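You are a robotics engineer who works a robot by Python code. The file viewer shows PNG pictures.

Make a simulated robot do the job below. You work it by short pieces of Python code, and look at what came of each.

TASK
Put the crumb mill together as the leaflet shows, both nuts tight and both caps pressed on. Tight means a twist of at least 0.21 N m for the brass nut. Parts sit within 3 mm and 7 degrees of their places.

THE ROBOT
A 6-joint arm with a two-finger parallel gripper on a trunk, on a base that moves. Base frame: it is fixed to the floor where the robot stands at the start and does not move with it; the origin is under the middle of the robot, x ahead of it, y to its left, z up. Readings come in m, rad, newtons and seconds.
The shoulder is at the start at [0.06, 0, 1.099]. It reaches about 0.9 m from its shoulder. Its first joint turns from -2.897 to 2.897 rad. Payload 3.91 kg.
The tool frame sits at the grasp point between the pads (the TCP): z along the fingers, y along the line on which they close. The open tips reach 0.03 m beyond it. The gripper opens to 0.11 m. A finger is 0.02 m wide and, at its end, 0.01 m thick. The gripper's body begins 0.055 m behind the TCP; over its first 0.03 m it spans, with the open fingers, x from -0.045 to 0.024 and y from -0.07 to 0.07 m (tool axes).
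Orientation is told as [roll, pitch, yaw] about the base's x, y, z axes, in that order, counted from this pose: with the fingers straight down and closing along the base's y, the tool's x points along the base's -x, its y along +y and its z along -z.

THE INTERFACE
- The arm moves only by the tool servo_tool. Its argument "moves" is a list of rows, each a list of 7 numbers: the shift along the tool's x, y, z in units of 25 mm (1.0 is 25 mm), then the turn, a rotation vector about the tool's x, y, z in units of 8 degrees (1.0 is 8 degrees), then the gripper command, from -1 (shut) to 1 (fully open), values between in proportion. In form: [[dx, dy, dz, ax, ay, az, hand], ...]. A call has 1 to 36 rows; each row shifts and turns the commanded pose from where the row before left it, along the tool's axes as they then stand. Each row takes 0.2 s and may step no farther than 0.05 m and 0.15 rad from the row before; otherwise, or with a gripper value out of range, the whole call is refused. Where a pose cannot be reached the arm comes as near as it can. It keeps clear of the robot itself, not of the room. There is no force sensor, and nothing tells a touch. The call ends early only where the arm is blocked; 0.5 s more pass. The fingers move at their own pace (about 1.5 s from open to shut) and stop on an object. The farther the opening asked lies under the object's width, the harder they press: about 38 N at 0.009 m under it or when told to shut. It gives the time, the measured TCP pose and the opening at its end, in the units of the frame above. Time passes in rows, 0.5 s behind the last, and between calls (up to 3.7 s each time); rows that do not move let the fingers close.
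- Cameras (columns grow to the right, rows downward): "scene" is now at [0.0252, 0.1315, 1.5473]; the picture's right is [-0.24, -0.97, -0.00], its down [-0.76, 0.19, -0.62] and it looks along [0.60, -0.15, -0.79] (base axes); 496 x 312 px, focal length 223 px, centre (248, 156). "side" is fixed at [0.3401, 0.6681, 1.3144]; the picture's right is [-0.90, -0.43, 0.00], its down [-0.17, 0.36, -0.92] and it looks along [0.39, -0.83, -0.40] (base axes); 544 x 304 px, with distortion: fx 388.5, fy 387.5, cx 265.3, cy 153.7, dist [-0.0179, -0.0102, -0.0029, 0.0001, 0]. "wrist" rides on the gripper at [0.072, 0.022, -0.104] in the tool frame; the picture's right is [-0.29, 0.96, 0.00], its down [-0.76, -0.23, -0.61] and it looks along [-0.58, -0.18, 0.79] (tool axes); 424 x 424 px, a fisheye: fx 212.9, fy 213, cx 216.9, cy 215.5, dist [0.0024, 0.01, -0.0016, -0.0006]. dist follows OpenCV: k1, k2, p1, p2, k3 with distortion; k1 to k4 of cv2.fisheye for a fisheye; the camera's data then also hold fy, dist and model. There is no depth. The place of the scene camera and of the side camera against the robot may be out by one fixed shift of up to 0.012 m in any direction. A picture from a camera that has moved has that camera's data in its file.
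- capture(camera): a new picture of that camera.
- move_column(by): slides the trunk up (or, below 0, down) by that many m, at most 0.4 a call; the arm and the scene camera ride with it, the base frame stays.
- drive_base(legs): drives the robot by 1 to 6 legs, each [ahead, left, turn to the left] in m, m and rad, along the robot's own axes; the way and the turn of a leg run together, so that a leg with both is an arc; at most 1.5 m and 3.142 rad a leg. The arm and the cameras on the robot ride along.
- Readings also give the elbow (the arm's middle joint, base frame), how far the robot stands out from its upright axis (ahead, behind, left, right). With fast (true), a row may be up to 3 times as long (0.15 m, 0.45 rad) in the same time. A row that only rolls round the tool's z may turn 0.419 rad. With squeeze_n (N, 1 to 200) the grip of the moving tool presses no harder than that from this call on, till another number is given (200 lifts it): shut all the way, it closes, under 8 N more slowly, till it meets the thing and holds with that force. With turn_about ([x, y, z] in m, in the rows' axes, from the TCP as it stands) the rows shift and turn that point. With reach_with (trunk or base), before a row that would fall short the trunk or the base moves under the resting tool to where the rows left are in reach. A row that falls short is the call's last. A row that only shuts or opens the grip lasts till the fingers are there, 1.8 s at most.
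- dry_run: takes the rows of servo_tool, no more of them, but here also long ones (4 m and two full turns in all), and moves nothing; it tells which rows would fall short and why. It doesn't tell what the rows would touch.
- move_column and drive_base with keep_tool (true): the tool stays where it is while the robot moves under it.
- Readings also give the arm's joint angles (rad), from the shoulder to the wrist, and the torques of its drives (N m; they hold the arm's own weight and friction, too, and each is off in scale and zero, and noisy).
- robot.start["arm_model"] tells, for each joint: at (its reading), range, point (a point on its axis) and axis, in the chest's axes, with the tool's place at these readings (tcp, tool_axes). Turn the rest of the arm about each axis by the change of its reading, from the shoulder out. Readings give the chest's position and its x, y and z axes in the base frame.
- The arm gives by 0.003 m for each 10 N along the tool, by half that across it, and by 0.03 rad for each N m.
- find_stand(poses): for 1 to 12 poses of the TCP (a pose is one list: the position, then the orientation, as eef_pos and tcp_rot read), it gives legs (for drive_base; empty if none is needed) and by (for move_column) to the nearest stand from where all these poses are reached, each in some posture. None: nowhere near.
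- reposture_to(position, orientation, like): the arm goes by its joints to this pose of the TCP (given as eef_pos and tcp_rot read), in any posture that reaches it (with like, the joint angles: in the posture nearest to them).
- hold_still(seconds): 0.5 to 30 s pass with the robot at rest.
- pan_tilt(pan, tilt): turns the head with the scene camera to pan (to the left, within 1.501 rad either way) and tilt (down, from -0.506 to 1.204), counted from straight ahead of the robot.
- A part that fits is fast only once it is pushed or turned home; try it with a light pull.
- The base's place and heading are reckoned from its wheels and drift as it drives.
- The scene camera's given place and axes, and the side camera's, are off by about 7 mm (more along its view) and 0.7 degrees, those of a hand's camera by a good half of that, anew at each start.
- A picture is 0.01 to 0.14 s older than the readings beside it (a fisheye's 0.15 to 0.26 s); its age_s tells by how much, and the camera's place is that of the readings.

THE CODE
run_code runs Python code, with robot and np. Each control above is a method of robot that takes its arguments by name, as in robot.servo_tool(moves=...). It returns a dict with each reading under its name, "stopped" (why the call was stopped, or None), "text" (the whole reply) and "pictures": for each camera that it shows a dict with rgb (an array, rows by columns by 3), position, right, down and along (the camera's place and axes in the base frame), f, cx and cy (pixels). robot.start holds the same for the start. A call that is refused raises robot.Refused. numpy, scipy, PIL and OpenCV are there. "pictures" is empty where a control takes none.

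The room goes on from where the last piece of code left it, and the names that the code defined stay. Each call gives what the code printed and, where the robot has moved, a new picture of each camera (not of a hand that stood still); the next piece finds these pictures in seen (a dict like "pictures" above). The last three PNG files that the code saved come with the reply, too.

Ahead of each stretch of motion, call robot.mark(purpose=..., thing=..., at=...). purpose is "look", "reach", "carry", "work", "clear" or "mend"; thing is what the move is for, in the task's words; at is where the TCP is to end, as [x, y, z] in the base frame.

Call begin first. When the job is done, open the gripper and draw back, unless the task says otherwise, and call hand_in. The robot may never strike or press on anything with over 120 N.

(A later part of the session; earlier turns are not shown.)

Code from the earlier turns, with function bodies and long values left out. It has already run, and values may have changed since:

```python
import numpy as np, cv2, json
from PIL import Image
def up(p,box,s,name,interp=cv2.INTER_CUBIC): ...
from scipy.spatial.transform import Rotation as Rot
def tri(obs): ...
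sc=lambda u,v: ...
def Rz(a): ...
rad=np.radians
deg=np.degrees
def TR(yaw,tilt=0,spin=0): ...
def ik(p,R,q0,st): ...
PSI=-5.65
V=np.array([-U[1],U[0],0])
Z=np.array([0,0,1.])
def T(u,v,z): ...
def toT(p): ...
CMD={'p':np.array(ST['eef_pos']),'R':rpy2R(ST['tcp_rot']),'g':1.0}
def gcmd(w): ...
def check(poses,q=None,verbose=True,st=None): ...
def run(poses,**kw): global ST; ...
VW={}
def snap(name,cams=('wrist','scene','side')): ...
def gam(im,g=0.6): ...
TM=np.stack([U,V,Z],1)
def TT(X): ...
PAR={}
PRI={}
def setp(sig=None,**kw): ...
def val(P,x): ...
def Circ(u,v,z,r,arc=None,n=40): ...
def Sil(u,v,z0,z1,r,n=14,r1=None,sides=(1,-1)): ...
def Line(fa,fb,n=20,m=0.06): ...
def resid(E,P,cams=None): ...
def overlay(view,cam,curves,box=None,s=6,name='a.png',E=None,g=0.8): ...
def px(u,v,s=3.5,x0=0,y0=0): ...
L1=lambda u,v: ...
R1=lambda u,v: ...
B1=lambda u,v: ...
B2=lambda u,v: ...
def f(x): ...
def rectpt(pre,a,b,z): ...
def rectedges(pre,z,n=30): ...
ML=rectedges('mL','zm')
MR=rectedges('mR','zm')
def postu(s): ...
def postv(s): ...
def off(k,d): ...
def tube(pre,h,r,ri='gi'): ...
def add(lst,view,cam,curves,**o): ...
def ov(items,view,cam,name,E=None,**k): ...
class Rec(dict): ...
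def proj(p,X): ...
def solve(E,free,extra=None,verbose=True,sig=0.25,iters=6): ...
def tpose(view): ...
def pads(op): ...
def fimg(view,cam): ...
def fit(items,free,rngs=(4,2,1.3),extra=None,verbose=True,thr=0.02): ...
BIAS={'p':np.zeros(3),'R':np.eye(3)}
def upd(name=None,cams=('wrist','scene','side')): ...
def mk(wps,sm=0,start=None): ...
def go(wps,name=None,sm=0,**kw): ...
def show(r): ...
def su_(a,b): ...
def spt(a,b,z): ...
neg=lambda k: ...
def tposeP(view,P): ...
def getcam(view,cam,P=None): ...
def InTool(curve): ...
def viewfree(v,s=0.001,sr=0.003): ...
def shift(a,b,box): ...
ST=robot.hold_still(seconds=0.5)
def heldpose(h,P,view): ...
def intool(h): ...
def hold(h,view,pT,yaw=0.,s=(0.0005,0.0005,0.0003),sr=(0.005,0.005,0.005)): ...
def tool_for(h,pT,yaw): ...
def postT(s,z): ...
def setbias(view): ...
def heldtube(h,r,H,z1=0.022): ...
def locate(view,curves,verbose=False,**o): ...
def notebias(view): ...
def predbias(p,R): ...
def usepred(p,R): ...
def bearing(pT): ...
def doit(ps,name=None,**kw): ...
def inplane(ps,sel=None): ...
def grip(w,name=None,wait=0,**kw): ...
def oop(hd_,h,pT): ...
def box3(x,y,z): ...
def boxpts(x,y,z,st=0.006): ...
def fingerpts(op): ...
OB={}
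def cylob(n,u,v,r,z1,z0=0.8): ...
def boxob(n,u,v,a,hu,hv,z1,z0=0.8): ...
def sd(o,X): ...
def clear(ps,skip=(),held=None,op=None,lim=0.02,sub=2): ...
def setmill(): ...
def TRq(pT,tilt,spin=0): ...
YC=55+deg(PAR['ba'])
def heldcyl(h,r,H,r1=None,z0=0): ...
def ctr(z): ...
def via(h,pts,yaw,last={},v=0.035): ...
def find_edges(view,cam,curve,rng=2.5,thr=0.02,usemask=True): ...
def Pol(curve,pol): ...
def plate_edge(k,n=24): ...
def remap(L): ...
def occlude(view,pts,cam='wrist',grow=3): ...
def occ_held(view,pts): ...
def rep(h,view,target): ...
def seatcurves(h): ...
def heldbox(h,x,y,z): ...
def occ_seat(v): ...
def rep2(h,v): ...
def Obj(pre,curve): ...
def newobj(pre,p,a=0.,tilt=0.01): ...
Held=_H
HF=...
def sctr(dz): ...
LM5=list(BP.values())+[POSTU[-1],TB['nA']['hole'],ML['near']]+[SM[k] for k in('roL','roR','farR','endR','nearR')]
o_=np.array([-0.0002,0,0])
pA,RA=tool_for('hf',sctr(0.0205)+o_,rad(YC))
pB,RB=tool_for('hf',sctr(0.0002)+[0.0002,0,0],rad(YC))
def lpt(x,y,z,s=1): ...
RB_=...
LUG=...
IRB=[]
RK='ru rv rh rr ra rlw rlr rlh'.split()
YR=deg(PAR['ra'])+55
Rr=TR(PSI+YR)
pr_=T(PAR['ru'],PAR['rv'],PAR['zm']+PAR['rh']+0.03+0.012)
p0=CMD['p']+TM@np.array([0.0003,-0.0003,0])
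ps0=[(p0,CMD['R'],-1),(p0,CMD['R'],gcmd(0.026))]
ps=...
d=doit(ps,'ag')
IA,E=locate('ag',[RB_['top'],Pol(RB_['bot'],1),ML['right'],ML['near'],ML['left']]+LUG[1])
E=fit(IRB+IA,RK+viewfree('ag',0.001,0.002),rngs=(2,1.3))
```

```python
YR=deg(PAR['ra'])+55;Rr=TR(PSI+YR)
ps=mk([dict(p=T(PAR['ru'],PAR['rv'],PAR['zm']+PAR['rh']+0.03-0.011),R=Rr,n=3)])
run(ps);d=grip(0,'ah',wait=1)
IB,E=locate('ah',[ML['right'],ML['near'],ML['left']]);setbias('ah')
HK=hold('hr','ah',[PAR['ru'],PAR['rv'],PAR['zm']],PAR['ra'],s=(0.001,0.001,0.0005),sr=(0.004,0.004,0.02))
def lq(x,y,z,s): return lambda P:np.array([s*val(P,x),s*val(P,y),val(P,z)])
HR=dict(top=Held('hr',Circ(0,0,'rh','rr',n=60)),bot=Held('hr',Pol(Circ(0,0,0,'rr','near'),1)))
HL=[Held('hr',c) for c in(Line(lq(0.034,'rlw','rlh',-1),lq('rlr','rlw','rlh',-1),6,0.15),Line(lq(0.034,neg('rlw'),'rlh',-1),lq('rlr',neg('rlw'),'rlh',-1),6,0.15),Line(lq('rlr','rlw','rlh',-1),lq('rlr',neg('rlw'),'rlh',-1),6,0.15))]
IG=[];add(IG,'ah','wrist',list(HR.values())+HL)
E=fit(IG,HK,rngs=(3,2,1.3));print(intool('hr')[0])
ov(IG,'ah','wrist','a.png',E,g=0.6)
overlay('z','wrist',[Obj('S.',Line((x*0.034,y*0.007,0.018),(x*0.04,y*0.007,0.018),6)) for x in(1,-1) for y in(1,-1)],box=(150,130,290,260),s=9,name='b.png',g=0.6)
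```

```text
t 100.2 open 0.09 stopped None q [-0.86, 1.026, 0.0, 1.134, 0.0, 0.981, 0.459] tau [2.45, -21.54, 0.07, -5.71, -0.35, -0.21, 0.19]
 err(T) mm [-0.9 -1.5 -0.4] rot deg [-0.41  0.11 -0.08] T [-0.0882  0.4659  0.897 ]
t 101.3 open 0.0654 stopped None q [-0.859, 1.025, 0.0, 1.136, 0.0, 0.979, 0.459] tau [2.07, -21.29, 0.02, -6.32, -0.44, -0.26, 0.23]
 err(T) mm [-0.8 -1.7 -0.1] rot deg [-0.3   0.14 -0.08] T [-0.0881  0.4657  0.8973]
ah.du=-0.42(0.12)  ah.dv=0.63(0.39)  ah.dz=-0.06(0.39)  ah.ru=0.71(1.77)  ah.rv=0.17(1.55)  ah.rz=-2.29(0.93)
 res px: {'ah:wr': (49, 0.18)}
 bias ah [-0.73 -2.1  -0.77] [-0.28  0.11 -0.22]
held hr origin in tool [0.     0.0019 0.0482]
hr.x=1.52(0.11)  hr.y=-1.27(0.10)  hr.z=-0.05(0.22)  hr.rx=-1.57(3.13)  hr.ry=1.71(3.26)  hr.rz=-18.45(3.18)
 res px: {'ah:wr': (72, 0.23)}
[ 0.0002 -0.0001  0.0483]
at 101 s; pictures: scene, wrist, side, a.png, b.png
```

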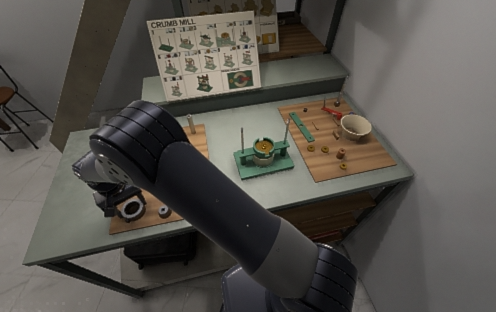

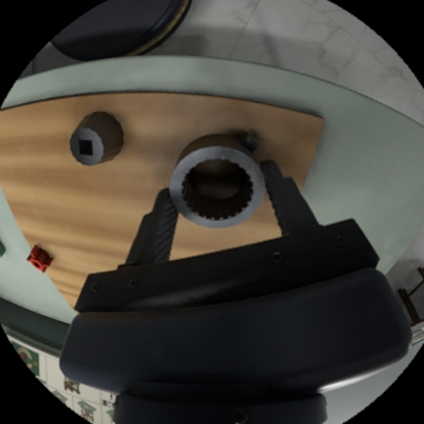

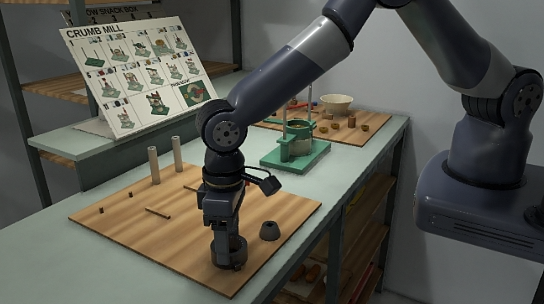

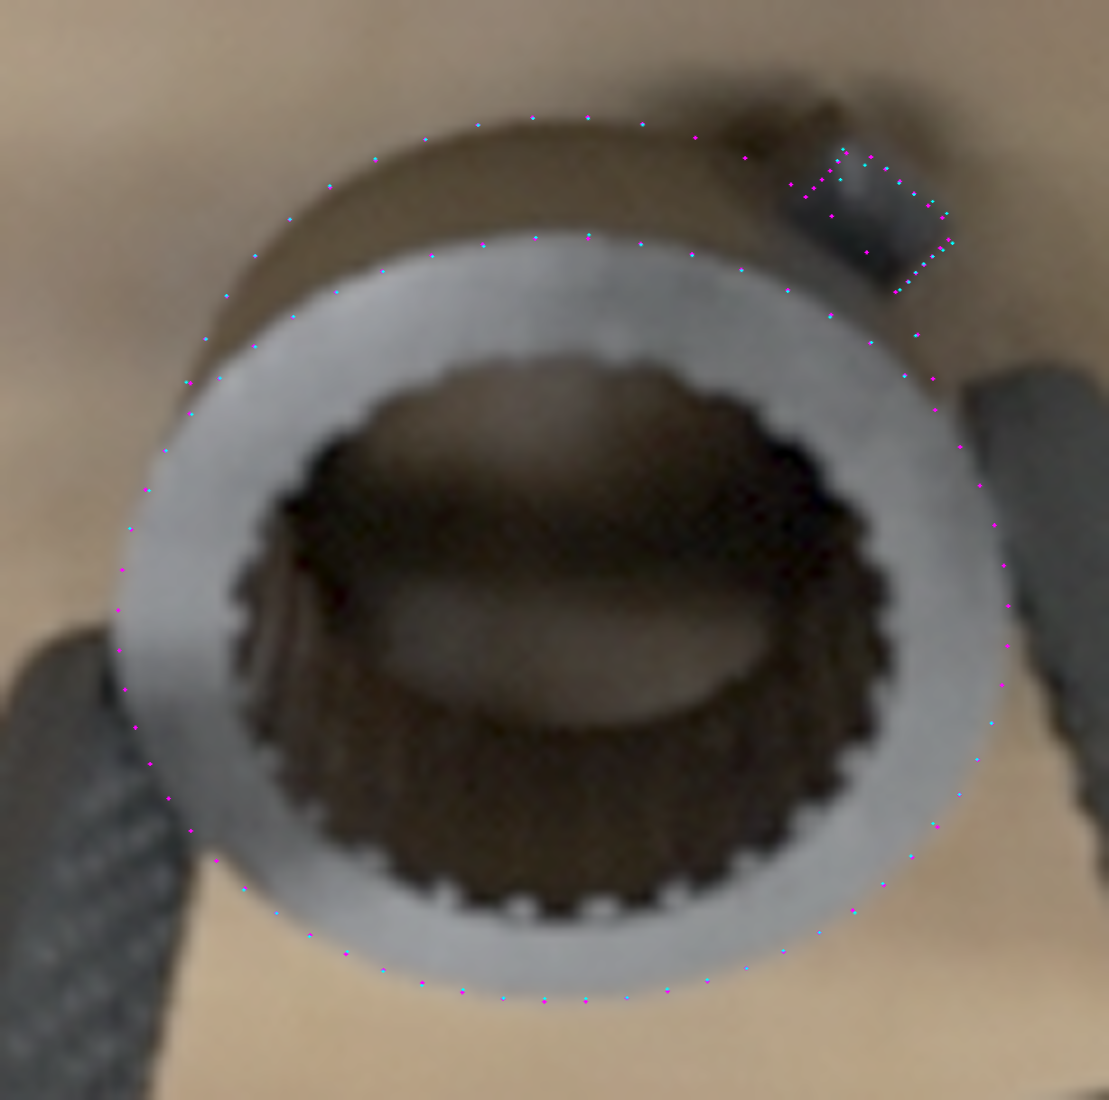

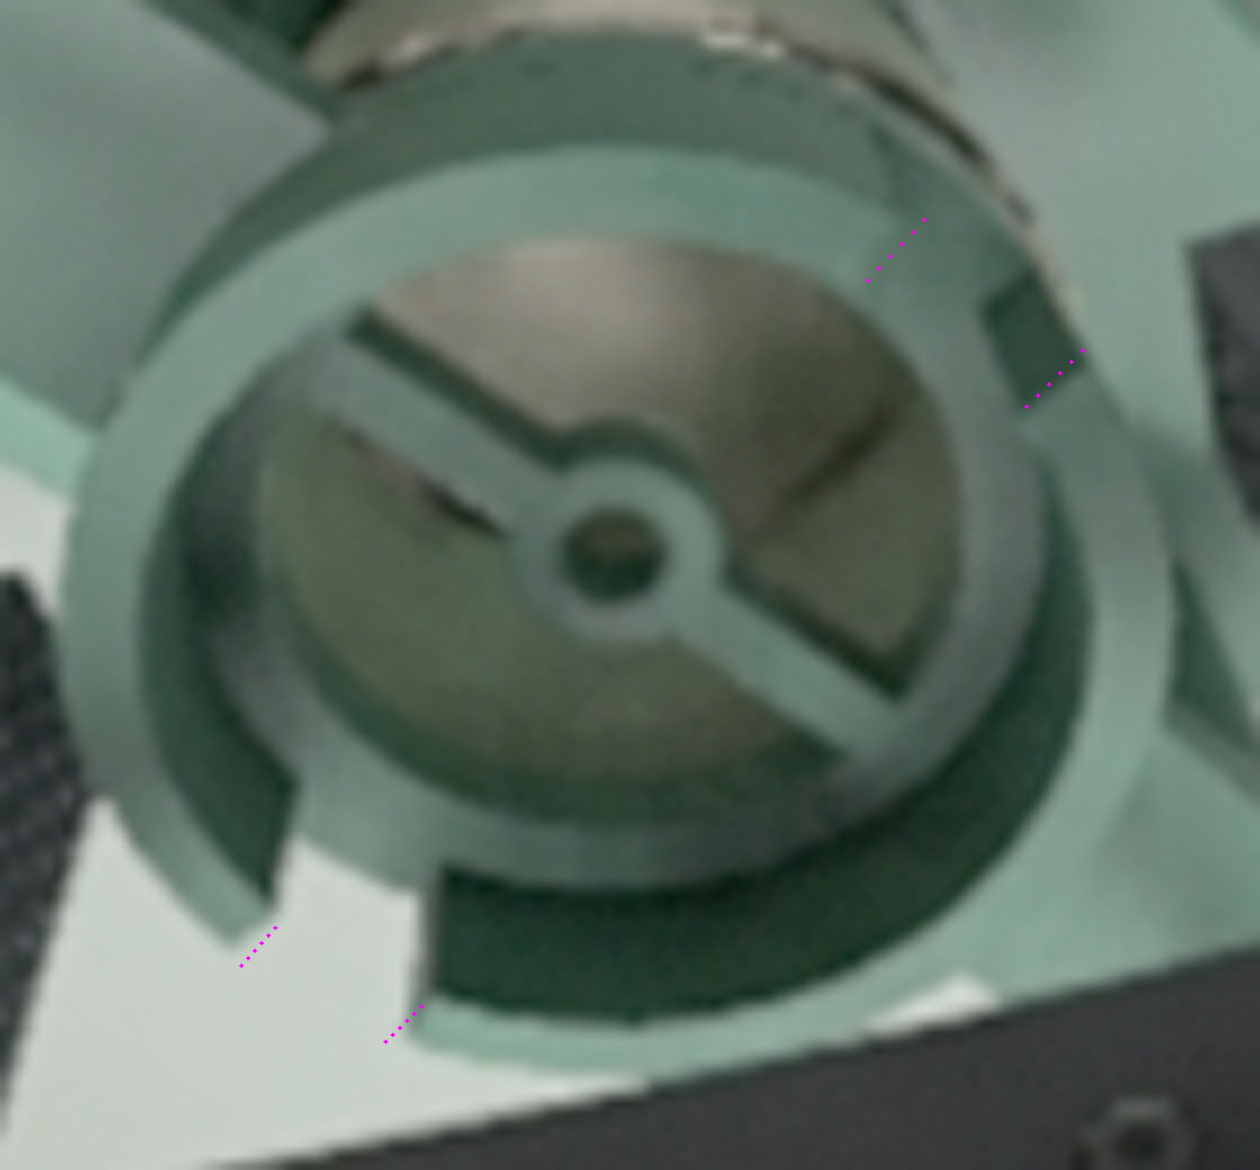

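```python
OB.pop('ring');notebias('ah');ya=deg(PAR['S.a']);yr=deg(PAR['ra'])
ps=mk([dict(p=CMD['p']+BIAS['p']+0.03*Z,v=0.02)]);st=dict(p=ps[-1][0],R=ps[-1][1],g=-1)
BIAS.update(p=TM@np.array([0.0003,-0.0026,0.002]),R=Rot.from_rotvec(TM@rad([-0.28,0.15,-0.08])).as_matrix())
ps+=mk(via('hr',[[-0.088,0.40,0.92],[-0.085,0.16,0.965],[-0.078,0.03,0.97],[-0.035,-0.007,0.968],sctr(0.036),sctr(0.022)],[yr+5,ya-5,ya,ya,ya,ya],last=dict(n=2)),sm=1,start=st)
check(ps);clear(ps,held=heldcyl('hr',0.041,0.03),op=0.066)
robot.mark(purpose='carry',thing='ring burr into the seat',at=list(tool_for('hr',sctr(0.002),rad(ya))[0]))
d=doit(ps,'ai')
def atmill(v,h,occ,target,curves=None):
    for o in occ: occ_held(v,o)
    it,E=locate(v,curves or LM5);setbias(v);rep(h,v,target);return it,E
IA,E=atmill('ai','hr',[heldcyl('hr',0.033,0.03)],sctr(0.002))
IG2=[];add(IG2,'ai','wrist',list(HR.values())+HL);E2=fit(IG2,HK,rngs=(2,1.3));rep('hr','ai',sctr(0.002))
overlay('ai','wrist',LM5+list(HR.values())+HL,box=(140,100,300,250),s=8,name='b.png',E=E+E2,g=0.65)
```

```text
rows 24 worst ik err 0.0000 q end [ 0.1   0.67  0.    1.47  0.01  1.   -1.12] min [-0.86  0.42  0.    1.13  0.    0.92 -1.12] max [0.11 1.   0.   1.79 0.01 1.03 0.45] max dq 0.14
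 clear mm: {'held-seat': (3.8, 22), 'held-table': (11.4, 0)}
t 106.8 open 0.0654 stopped None q [0.103, 0.665, 0.0, 1.471, 0.007, 1.004, -1.114] tau [1.17, -18.04, 0.15, -6.81, -0.35, -0.07, 0.24]
 err(T) mm [-0.4 -0.8 -0.1] rot deg [-0.01  0.19 -0.23] T [ 0.0137 -0.0046  0.9931]
ai.du=0.65(0.10)  ai.dv=-0.45(0.06)  ai.dz=-0.32(0.15)  ai.ru=0.08(0.50)  ai.rv=0.41(0.80)  ai.rz=-2.51(0.50)
 res px: {'ai:wr': (196, 0.19)}
 bias ai [ 0.52 -3.25  0.6 ] [ 0.02  0.18 -0.35]
hr - place mm [ 0.2 -0.4 18.6] axis [ 0.0004 -0.0052  1.    ] yaw 1.45
hr.x=1.27(0.12)  hr.y=-1.09(0.13)  hr.z=0.01(0.25)  hr.rx=-0.76(3.33)  hr.ry=1.43(3.47)  hr.rz=-19.36(4.00)
 res px: {'ai:wr': (61, 0.35)}
hr - place mm [-0.05 -0.24 18.66] axis [ 0.0002 -0.006   1.    ] yaw 1.39
at 107 s; pictures: scene, wrist, side, b.png
```

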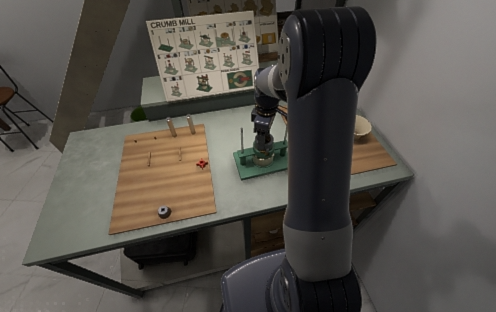

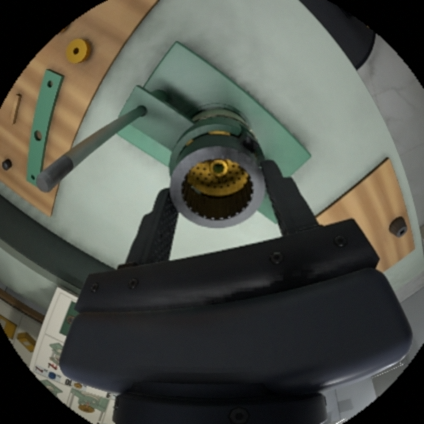

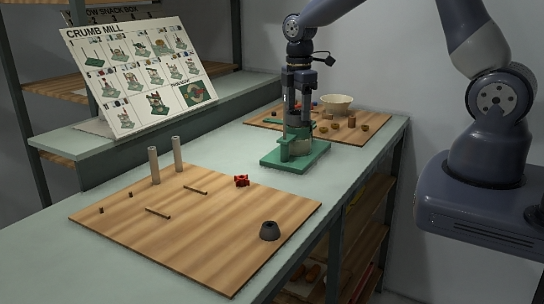

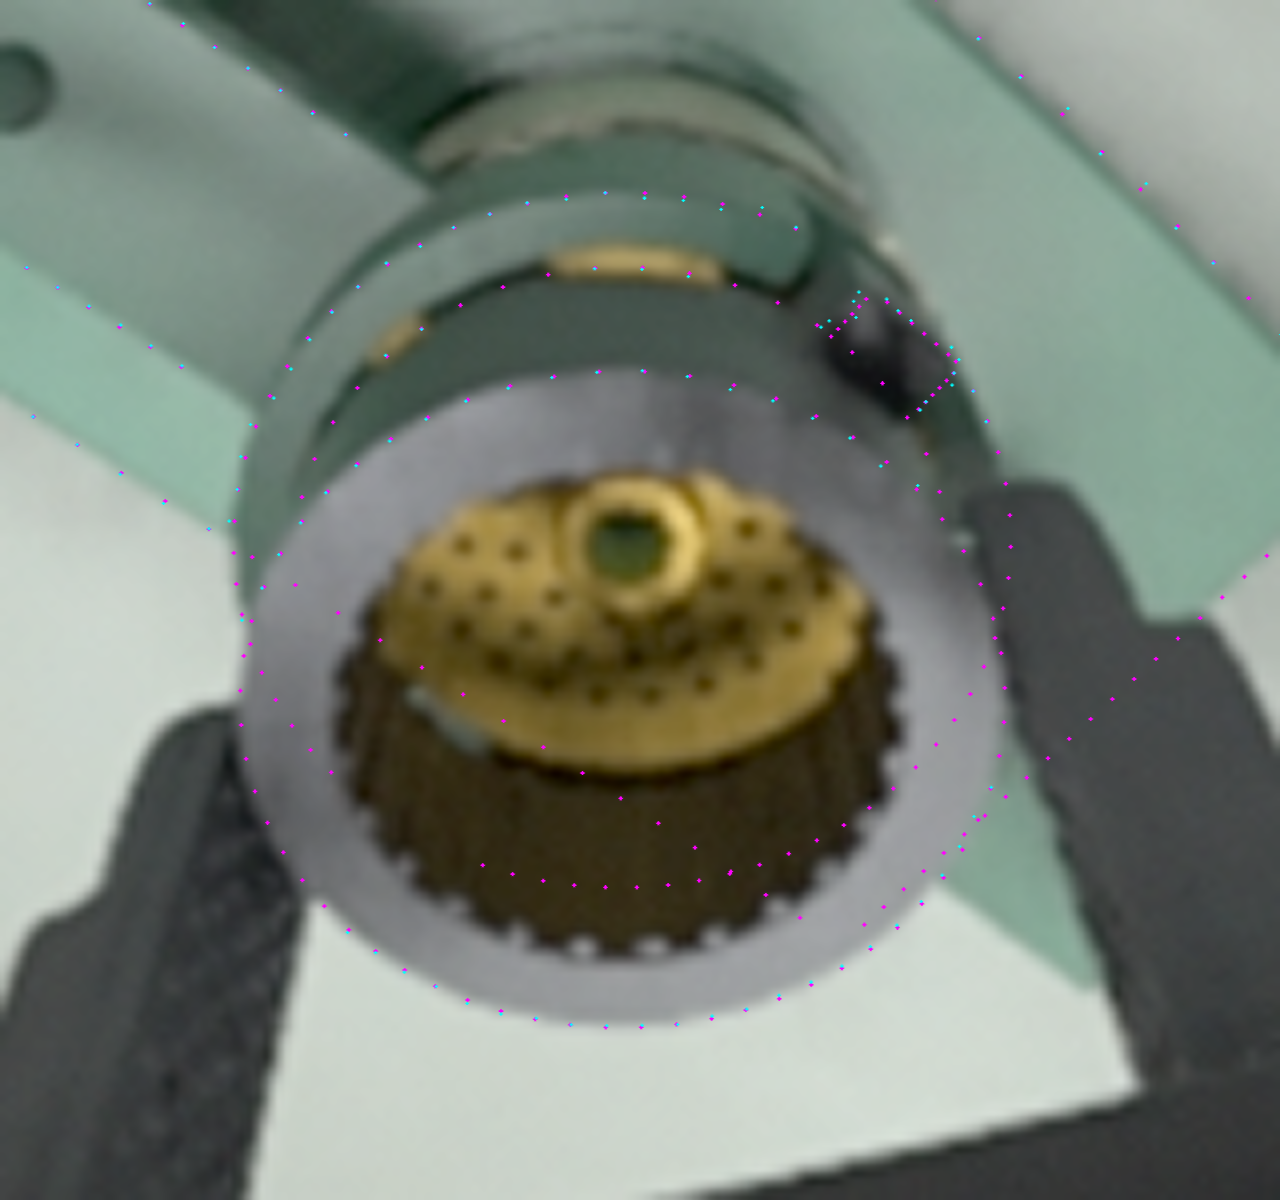

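```python
notebias('ai')
BIAS.update(p=TM@np.array([0.0004,-0.0029,0.0009]),R=Rot.from_rotvec(TM@rad([-0.12,0.15,-0.2])).as_matrix())
pB,RB=tool_for('hr',sctr(0.013),rad(ya));pC,RC=tool_for('hr',sctr(0.002),rad(ya))
psA=mk([dict(p=pB,R=RB,n=3)]);r=run(psA)
lag=toT(r['eef_pos'])[2]-toT(pB)[2];print('lag mm',lag*1000)
if lag<0.003:
    d=doit(mk([dict(p=pC,R=RC,n=3,wait=2)]),'aj')
    IA,E=atmill('aj','hr',[heldcyl('hr',0.033,0.03)],sctr(0.002))
    overlay('aj','wrist',LM5+list(HR.values())+HL,box=(140,100,300,250),s=8,name='b.png',E=E,g=0.65)
```

```text
t 107.8 open 0.0654 stopped None q [0.101, 0.679, 0.0, 1.478, 0.005, 0.983, -1.119] tau [1.92, -17.44, 0.27, -6.46, -0.14, -0.18, 0.14]
 err(T) mm [-0.6 -0.9 -0.9] rot deg [0.09 0.02 0.06] T [ 0.0137 -0.0045  0.9844]
lag mm -1.7809062701329426
t 108.9 open 0.0654 stopped None q [0.099, 0.696, 0.0, 1.485, 0.005, 0.958, -1.117] tau [1.29, -16.73, 0.29, -5.5, -0.23, -0.12, 0.22]
 err(T) mm [-0.5 -1.6  0.9] rot deg [0.   0.09 0.06] T [ 0.0138 -0.0053  0.9752]
aj.du=1.01(0.09)  aj.dv=-0.33(0.06)  aj.dz=0.33(0.14)  aj.ru=-1.21(0.48)  aj.rv=1.34(0.78)  aj.rz=-2.43(0.51)
 res px: {'aj:wr': (190, 0.18)}
 bias aj [ 0.08 -2.2   1.72] [ 0.02  0.19 -0.06]
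hr - place mm [-0.36  0.82  0.82] axis [ 0.0007 -0.0024  1.    ] yaw 1.86
at 109 s; pictures: scene, wrist, side, b.png
```

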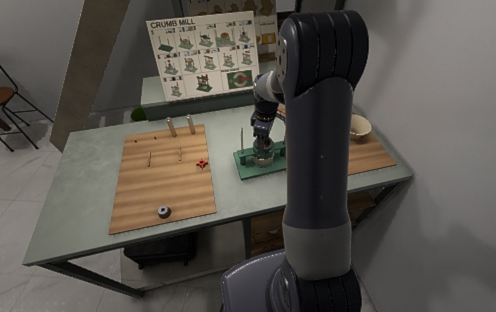

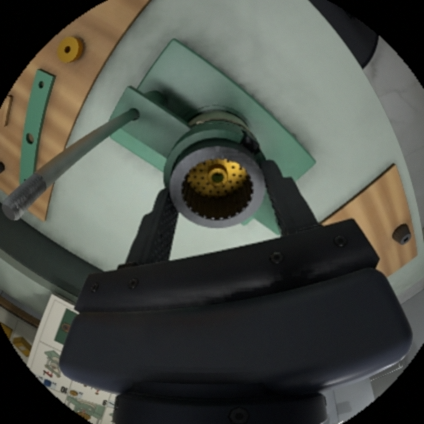

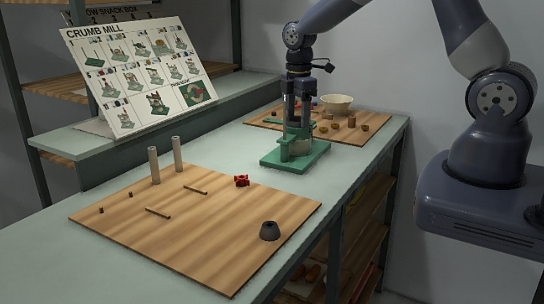

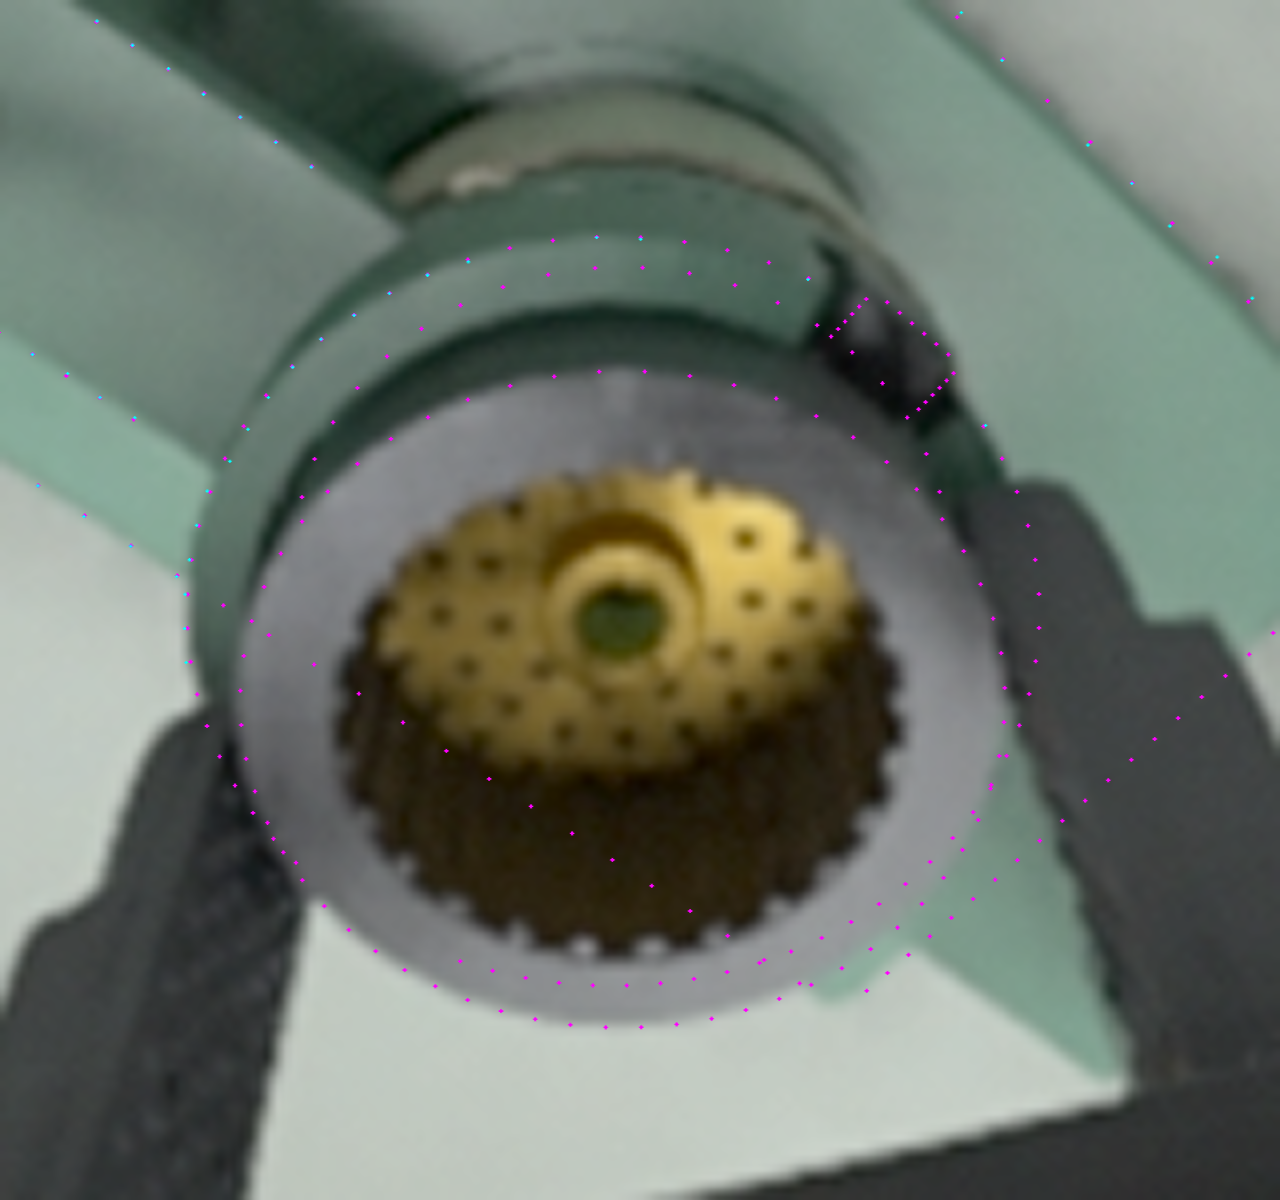

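```python
notebias('aj')
robot.mark(purpose='clear',thing='ring burr in the seat',at=list(CMD['p']+0.04*Z))
d=grip(0.08,'ak',wait=1)
def view_at(view,cam,pT,half,name=None,size=700,g=0.7,asp=1.0):
    "upright pinhole view centred on a point"
    c=getcam(view,cam);f=TT(pT)-c['position'];dist=np.linalg.norm(f);f/=dist
    rt=np.cross(f,Z);rt/=np.linalg.norm(rt);dn=np.cross(f,rt);W=int(size*asp)
    x=(np.arange(W)-W/2+.5)/size*2*half;y=(np.arange(size)-size/2+.5)/size*2*half
    X=TT(pT)+x[None,:,None]*rt+y[:,None,None]*dn
    uv=proj(c,X.reshape(-1,3)).reshape(size,W,2).astype(np.float32)
    im=gam(cv2.remap(c['rgb'],uv[...,0],uv[...,1],cv2.INTER_LANCZOS4),g)
    if name: Image.fromarray(im).save(name)
    return im
X,e=tri([(getcam('a','wrist'),px(608,728,3)),(getcam('h','wrist'),px(129,820)),(getcam('n','wrist'),px(458,779)),(getcam('s0','side'),sc(938,41))]);print(toT(X),e);sht=toT(X)
c_=[sht[0],sht[1],0.925]
Image.fromarray(np.concatenate([view_at(v,c,c_,0.1,size=1000,asp=0.35) for v,c in(('a','wrist'),('n','wrist'),('k','wrist'),('s0','side'))],1)).save('a.png')
up(gam(d['wrist']['rgb'],0.7),(140,100,300,250),8,'b.png')
```

```text
t 109.7 open 0.0803 stopped None q [0.099, 0.7, 0.0, 1.484, 0.005, 0.958, -1.117] tau [1.92, -16.14, 0.22, -5.75, -0.37, -0.15, 0.25]
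 err(T) mm [-0.4 -1.2 -0.1] rot deg [0.07 0.18 0.06] T [ 0.0138 -0.0049  0.9742]
[ 0.252  -0.4502  1.0047] [array([ 0.1, -0.2]), array([-0.2,  0.4]), array([-0.1,  0.5]), array([-0.2,  0.5])]
at 110 s; pictures: scene, wrist, side, a.png, b.png
```

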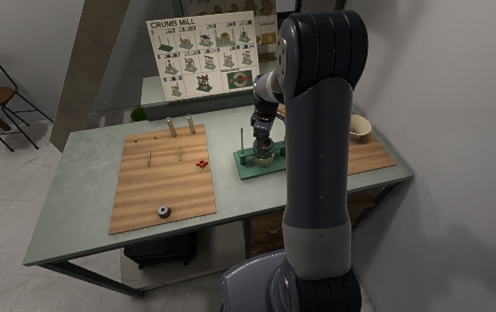

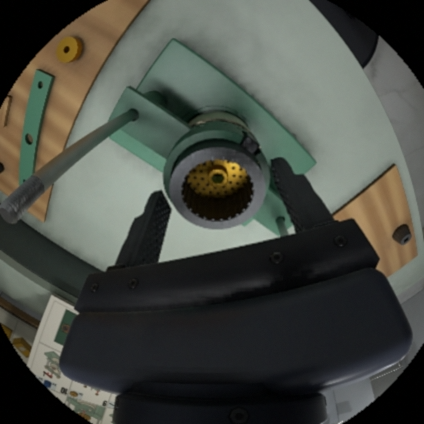

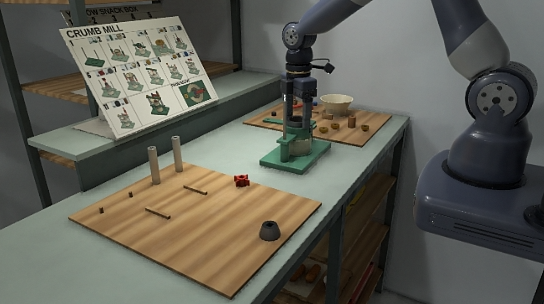

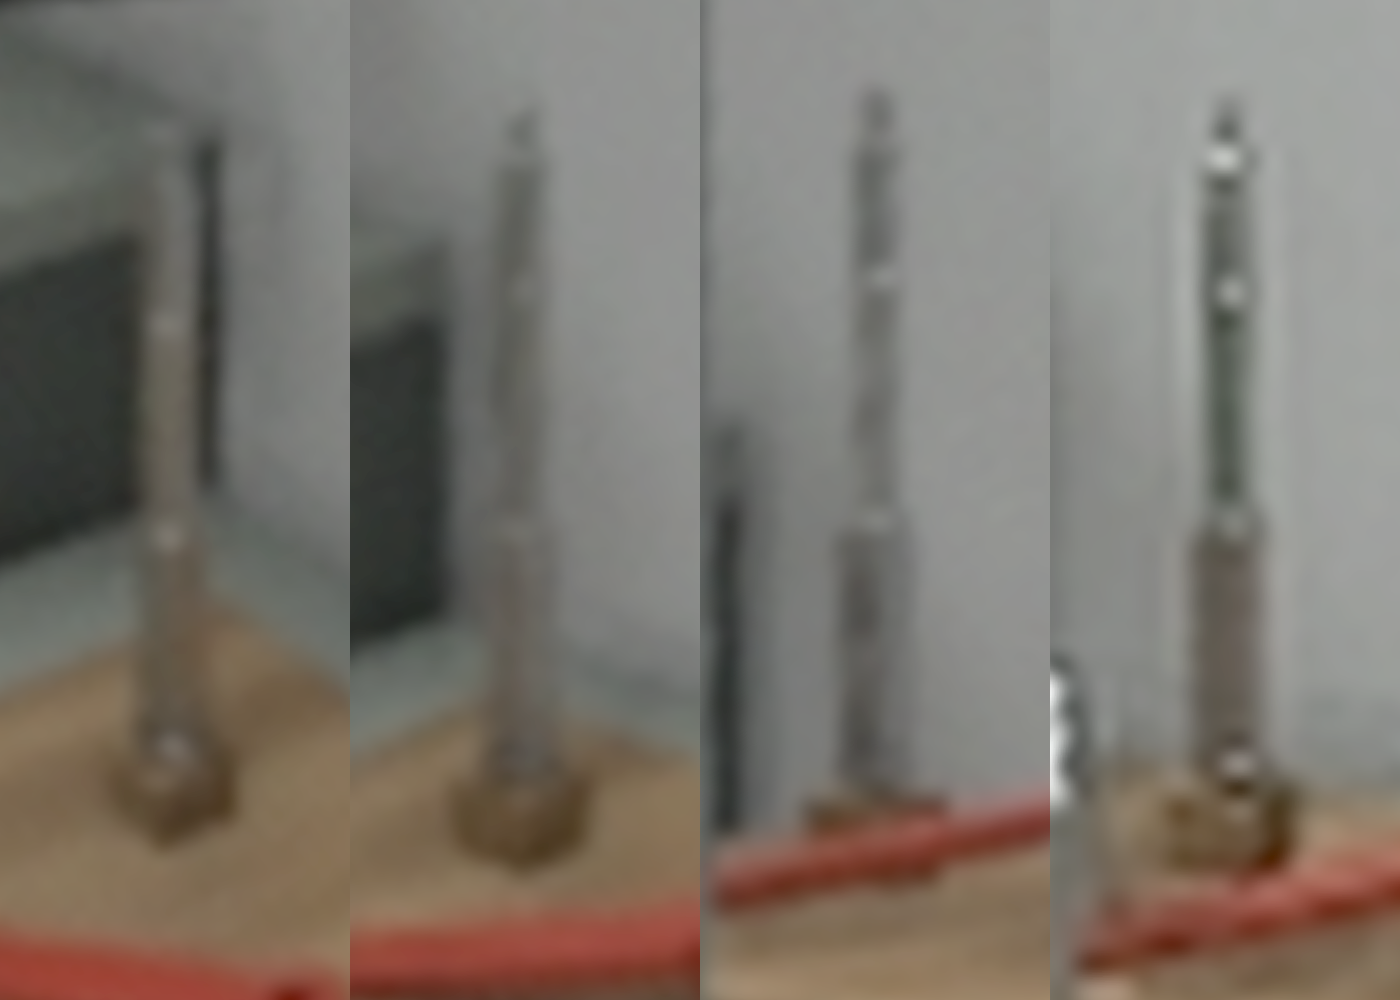

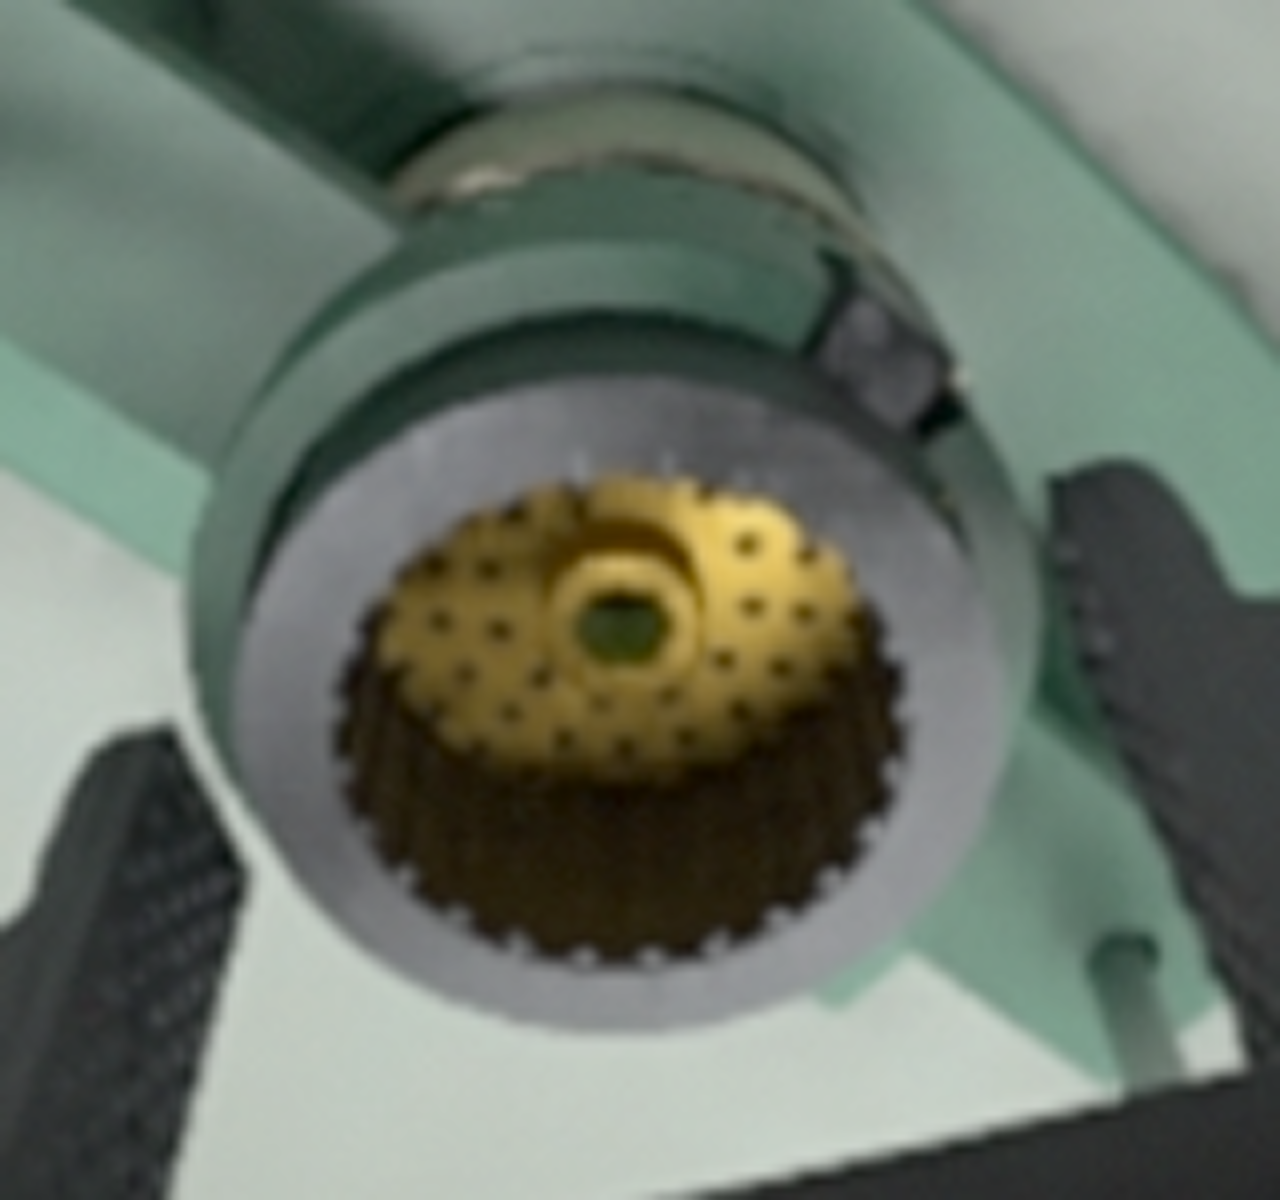

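```python
IA,E=locate('ak',LM5)
setp(Hu=PAR['S.u'],Hv=PAR['S.v'],Bu=PAR['S.u'],Bv=PAR['S.v'],Bz=PAR['S.z']+0.0322)
HUB=Circ('Hu','Hv',lambda P:P['S.z']+P['fh'],'fhi',n=24);BT=Circ('Bu','Bv','Bz','rr',n=60)
it=[];add(it,'ak','wrist',[HUB,BT]);E=fit(it,['Hu','Hv','Bu','Bv','Bz'],rngs=(2,1.3));print(PAR['S.u'],PAR['S.v'],PAR['S.z'])
A_,N_,H_,S_=getcam('a','wrist'),getcam('n','wrist'),getcam('h','wrist'),getcam('s0','side')
RP={}
for k,o in {'crankhub':[(A_,px(562,522,3)),(N_,px(378,572)),(H_,px(68,620))],'crankpin':[(A_,px(673,578,3)),(N_,px(512,615))],'crankend':[(A_,px(658,528,3)),(N_,px(498,550))],
 'blue':[(A_,px(510,551,3)),(H_,px(40,632)),(S_,sc(1021,190))],'black':[(A_,px(754,489,3)),(N_,px(596,508)),(H_,px(258,581)),(S_,sc(855,230))],
 'barC':[(A_,px(764,371,3)),(N_,px(572,403)),(H_,px(227,495))],'barN':[(A_,px(690,295,3)),(N_,px(457,345)),(H_,px(125,442))],'barF':[(A_,px(821,436,3)),(N_,px(666,454)),(H_,px(314,539))],
 'hopper':[(A_,px(453,478,3)),(N_,px(238,579)),(S_,sc(1106,173))],'knob':[(A_,px(453,258,3)),(N_,px(155,390)),(S_,sc(1168,246))]}.items():
    X,e=tri(o);RP[k]=toT(X);print(k,RP[k],e)
cylob('hopper',*RP['hopper'][:2],0.062,RP['hopper'][2]+0.003);cylob('shaft',sht[0],sht[1],0.006,1.005);cylob('crankpin',*RP['crankpin'][:2],0.005,RP['crankpin'][2]+0.003);cylob('crankhub',*RP['crankhub'][:2],0.012,RP['crankhub'][2])
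cylob('burr',PAR['Bu'],PAR['Bv'],0.033,PAR['Bz'])
Rk=TR(PSI-35,56);ck=T(sht[0],sht[1],PAR['zm']+0.097)
BIAS.update(p=TM@np.array([0.0,-0.002,-0.001]),R=np.eye(3))
ps=mk([dict(p=CMD['p']+BIAS['p']+0.06*Z,v=0.03,ease=False,w=0.08),dict(p=T(0.018,-0.012,1.10),ease=False,w=0.04),dict(p=T(0.06,-0.16,1.11),R=TR(PSI+5,8),ease=False),dict(p=ck-0.10*Rk[:,2]+0.02*Z,R=TR(PSI-33,50),ease=False),dict(p=ck-0.065*Rk[:,2]+0.005*Z,R=Rk,v=0.02,wait=2)],sm=1)
qs=check(ps);clear(ps,lim=0.03)
print(ik(ck-0.015*Rk[:,2],Rk,qs[-1],ST))
```

```text
ak.du=-1.00(0.08)  ak.dv=0.08(0.05)  ak.dz=0.76(0.12)  ak.ru=0.02(0.50)  ak.rv=-0.40(0.78)  ak.rz=-2.68(0.53)
 res px: {'ak:wr': (206, 0.26)}
Hu=13.48(0.12)  Hv=-5.88(0.12)  Bu=14.42(0.15)  Bv=-5.69(0.15)  Bz=956.98(0.30)
 res px: {'ak:wr': (81, 0.24)}
0.014420911393384422 -0.006497268609684639 0.9249844800168541
crankhub [ 0.1611 -0.4102  0.8747] [array([-0.2, -0.2]), array([-0. , -0.2]), array([0.2, 0.3])]
crankpin [ 0.2479 -0.3697  0.9042] [array([0.2, 0.2]), array([-0.2, -0.1])]
crankend [ 0.2436 -0.3739  0.8508] [array([0.2, 0.1]), array([-0.2, -0.1])]
blue [ 0.1686 -0.4745  0.861 ] [array([ 0.1, -0.2]), array([-0.4,  0.5]), array([-0.2,  0.3])]
black [ 0.2488 -0.284   0.8593] [array([0.4, 0.1]), array([0.1, 0.3]), array([-0.3,  0.3]), array([0.1, 0.5])]
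barC [ 0.1539 -0.2233  0.8567] [array([-0. ,  0.1]), array([ 0.3, -0. ]), array([-0.3, -0.1])]
barN [ 0.0753 -0.2307  0.8565] [array([0.2, 0.2]), array([-0.1, -0. ]), array([-0.1, -0.1])]
barF [ 0.235  -0.2165  0.8558] [array([0.1, 0.2]), array([ 0.1, -0.3]), array([-0.2,  0.1])]
hopper [ 0.0531 -0.4043  0.9112] [array([ 0.6, -0. ]), array([-0.4,  0.7]), array([0.1, 0.3])]
knob [-0.0426 -0.3045  0.8865] [array([ 0., -0.]), array([-0.1,  0.1]), array([-0.,  0.])]
rows 25 worst ik err 0.0000 q end [ 0.6   1.22  0.    0.72 -0.01  0.22  0.02] min [ 0.1   0.54  0.    0.72 -0.01  0.22 -1.12] max [0.61 1.22 0.   1.46 0.14 1.28 0.02] max dq 0.12
 clear mm: {'fing-burr': (7.0, 0), 'fing-seat': (15.2, 0), 'fing-shaft': (24.8, 23), 'body-postL': (25.0, 0), 'fing-postR': (29.1, 8)}
(array([ 0.6072,  1.4413,  0.    ,  0.3642, -0.0018,  0.3582,  0.0035]), np.float64(6.243061554724838e-08))
at 110 s; pictures: none, as the robot has not moved
```

```python
robot.mark(purpose='reach',thing='steel shaft',at=list(ck-0.015*Rk[:,2]))
d=doit(ps,'al')
IA,E=locate('al',[MR['far'],MR['right'],MR['left']]);setbias('al')
up(d['wrist'],(0,0,424,300),3.5,'a.png');view_at('al','wrist',c_,0.09,'b.png',size=1200,asp=0.5)
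```

```text
t 115.6 open 0.0405 stopped None q [0.602, 1.22, 0.0, 0.719, -0.019, 0.222, 0.016] tau [1.43, -24.81, 0.04, -7.51, -0.43, -1.05, 0.27]
 err(T) mm [0.6 0.3 0.8] rot deg [-0.32  0.07  0.23] T [ 0.2085 -0.417   0.9885]
al.du=-3.63(0.58)  al.dv=-2.36(0.50)  al.dz=-1.34(0.20)  al.ru=-1.59(1.46)  al.rv=3.72(1.41)  al.rz=-0.88(1.68)
 res px: {'al:wr': (32, 0.23)}
 bias al [-3.55 -1.95 -0.75] [-0.34  0.23  0.13]
at 116 s; pictures: scene, wrist, side, a.png, b.png
```

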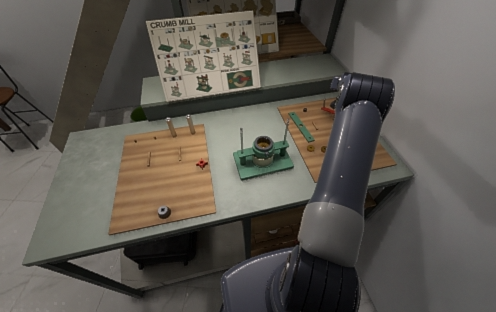

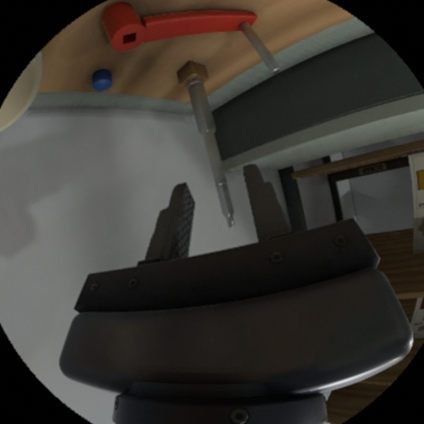

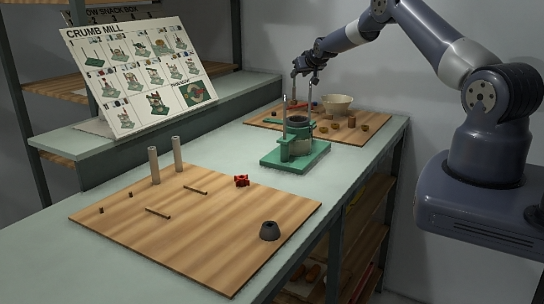

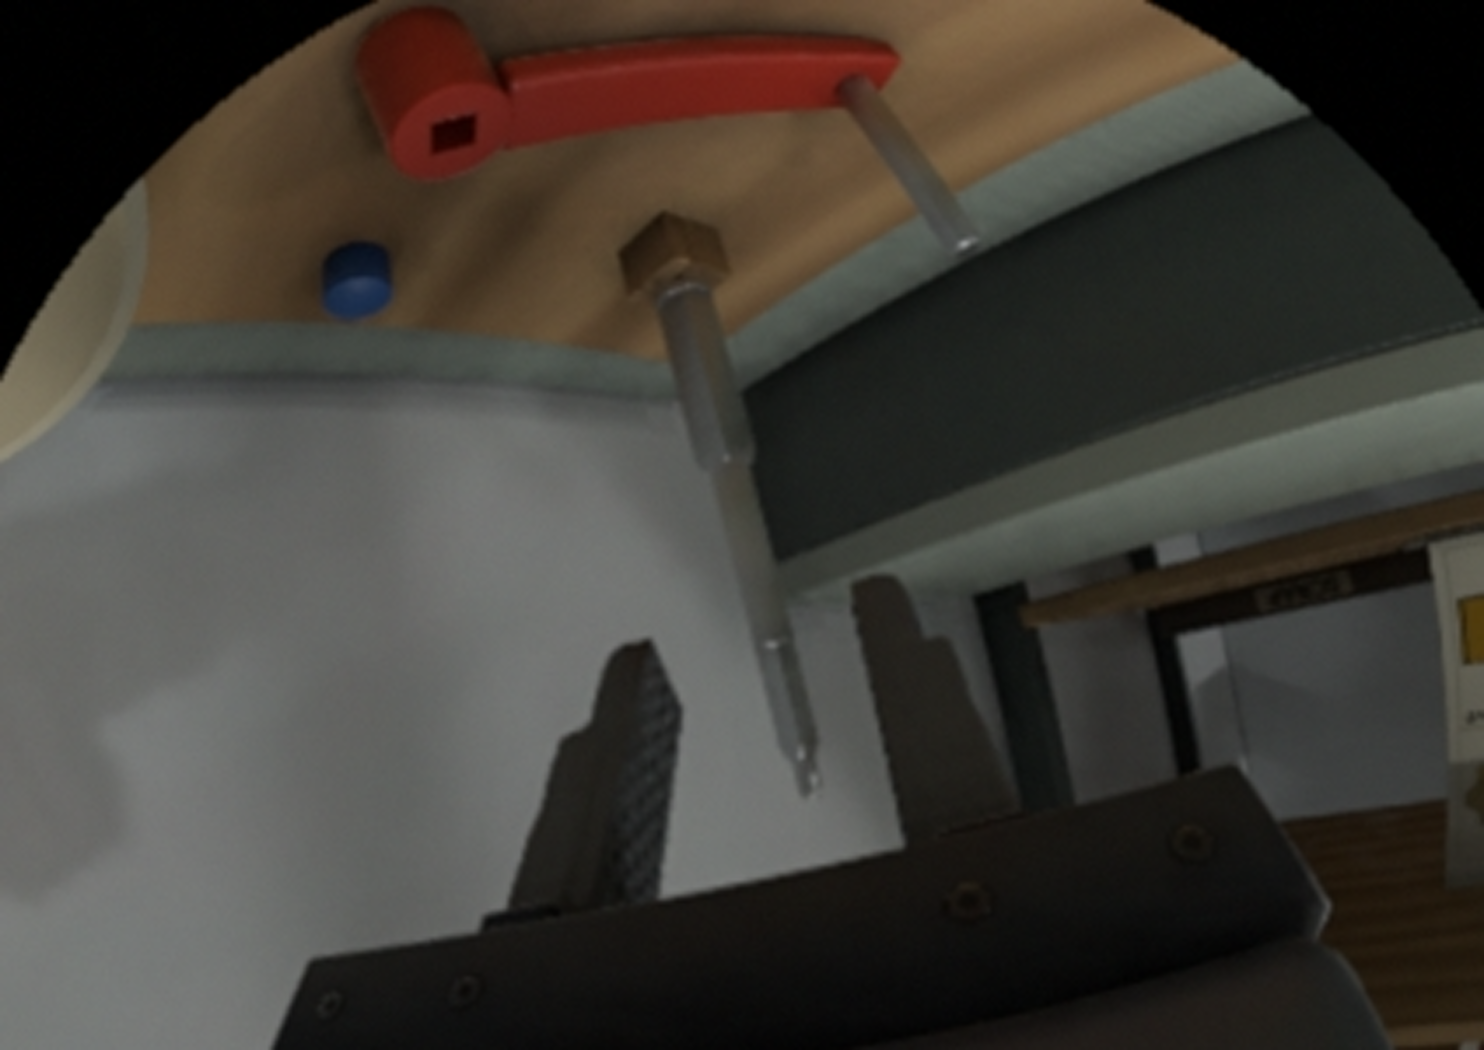

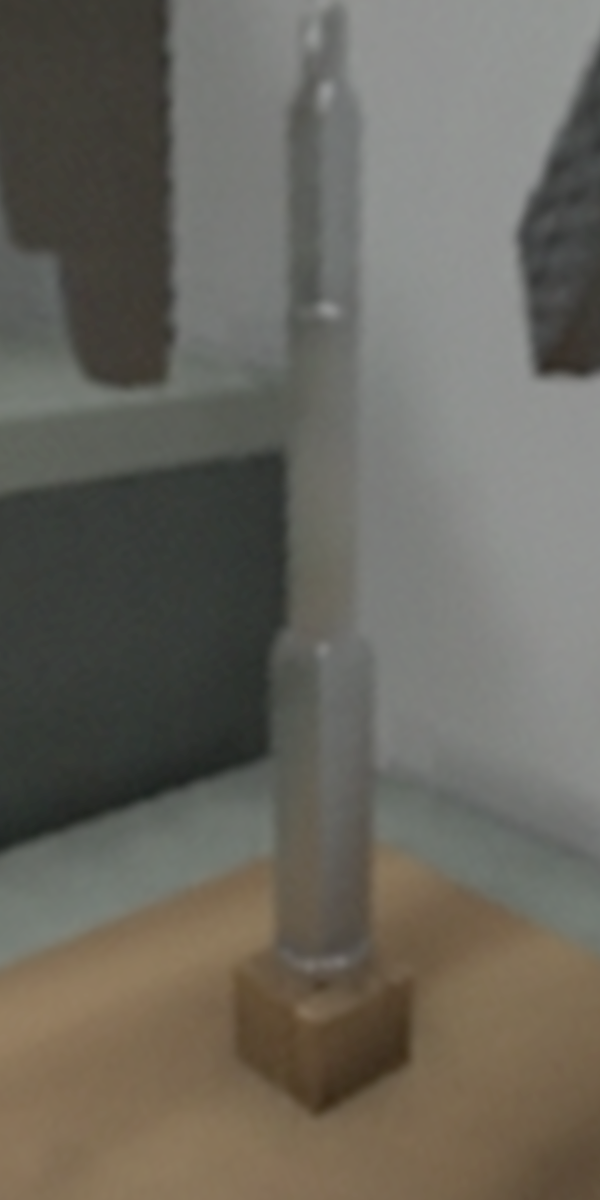

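```python
setp(xr=0.005,xa=0.0055,xb=0.0036,xp=0.003)
def SqE(a,z0,z1,n=12,front=True):
    "vertical edges of a square bar (half width a) at the origin: both outlines and the near edge"
    def f(P,c):
        h=val(P,a);C=np.array([[h,h],[-h,h],[-h,-h],[h,-h]]);e=c['T'][:2];d=C-e
        an=np.arctan2(-e[0]*d[:,1]+e[1]*d[:,0],-e@d.T);idx=[an.argmin(),an.argmax()]
        k=np.linalg.norm(d,axis=1).argmin()
        if front: idx.append(k)
        zs=np.linspace(val(P,z0),val(P,z1),n);X=np.concatenate([np.c_[np.tile(C[i],(n,1)),zs] for i in idx]);return X,np.tile([0,0,1.],(len(X),1))
    return f
def shaftcurves(W,pre):
    return dict(rnd=W(pre,Sil(0,0,0.078,0.118,'xr')),sq=W(pre,SqE('xa',0.026,0.066)),sq2=W(pre,SqE('xb',0.125,0.142,6)),pin=W(pre,Sil(0,0,0.149,0.155,'xp',4)))
XK=newobj('X.',[sht[0],sht[1],PAR['zm']],0.0,tilt=0.02);XS=shaftcurves(Obj,'X.')
for k in viewfree('al',0.0008,0.002): PAR[k]=0
it=[];add(it,'al','wrist',XS.values(),thr=0.006);add(it,'s0','side',[XS['rnd']],w=0.5);add(it,'al','wrist',[MR['far'],MR['right']],w=0.3)
PRI['X.u']=(sht[0],0.0015);PRI['X.v']=(sht[1],0.0015)
E=fit(it,['X.u','X.v','X.a','X.rx','X.ry','xr','xa','xb','xp']+viewfree('al',0.0008,0.002),rngs=(3,2,1.3))
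marks=[Obj('X.',Circ(0,0,z,r,n=20)) for z,r in((0.014,0.004),(0.02,0.007),(0.072,0.005),(0.122,0.005),(0.147,0.003),(0.157,0.003))]
overlay('al','wrist',list(XS.values())+marks,box=(165,50,255,240),s=7,name='a.png',E=E,g=0.6);setbias('al')
```

```text
X.u=251.54(1.00)  X.v=-449.90(1.04)  X.a=-5.42(13.60)  X.rx=-9.02(11.33)  X.ry=-5.69(12.27)  xr=4.98(0.10)  xa=5.65(0.09)  xb=3.55(0.09)  xp=3.21(0.11)  al.du=-0.44(0.65)  al.dv=-0.60(0.62)  al.dz=0.18(0.48)  al.ru=-0.73(1.80)  al.rv=0.36(1.82)  al.rz=0.01(1.94)
 res px: {'al:wr': (117, 0.23), 's0:si': (28, 0.16)}
 bias al [-0.37 -0.2   0.76] [-0.29  0.04  0.18]
at 116 s; pictures: a.png
```

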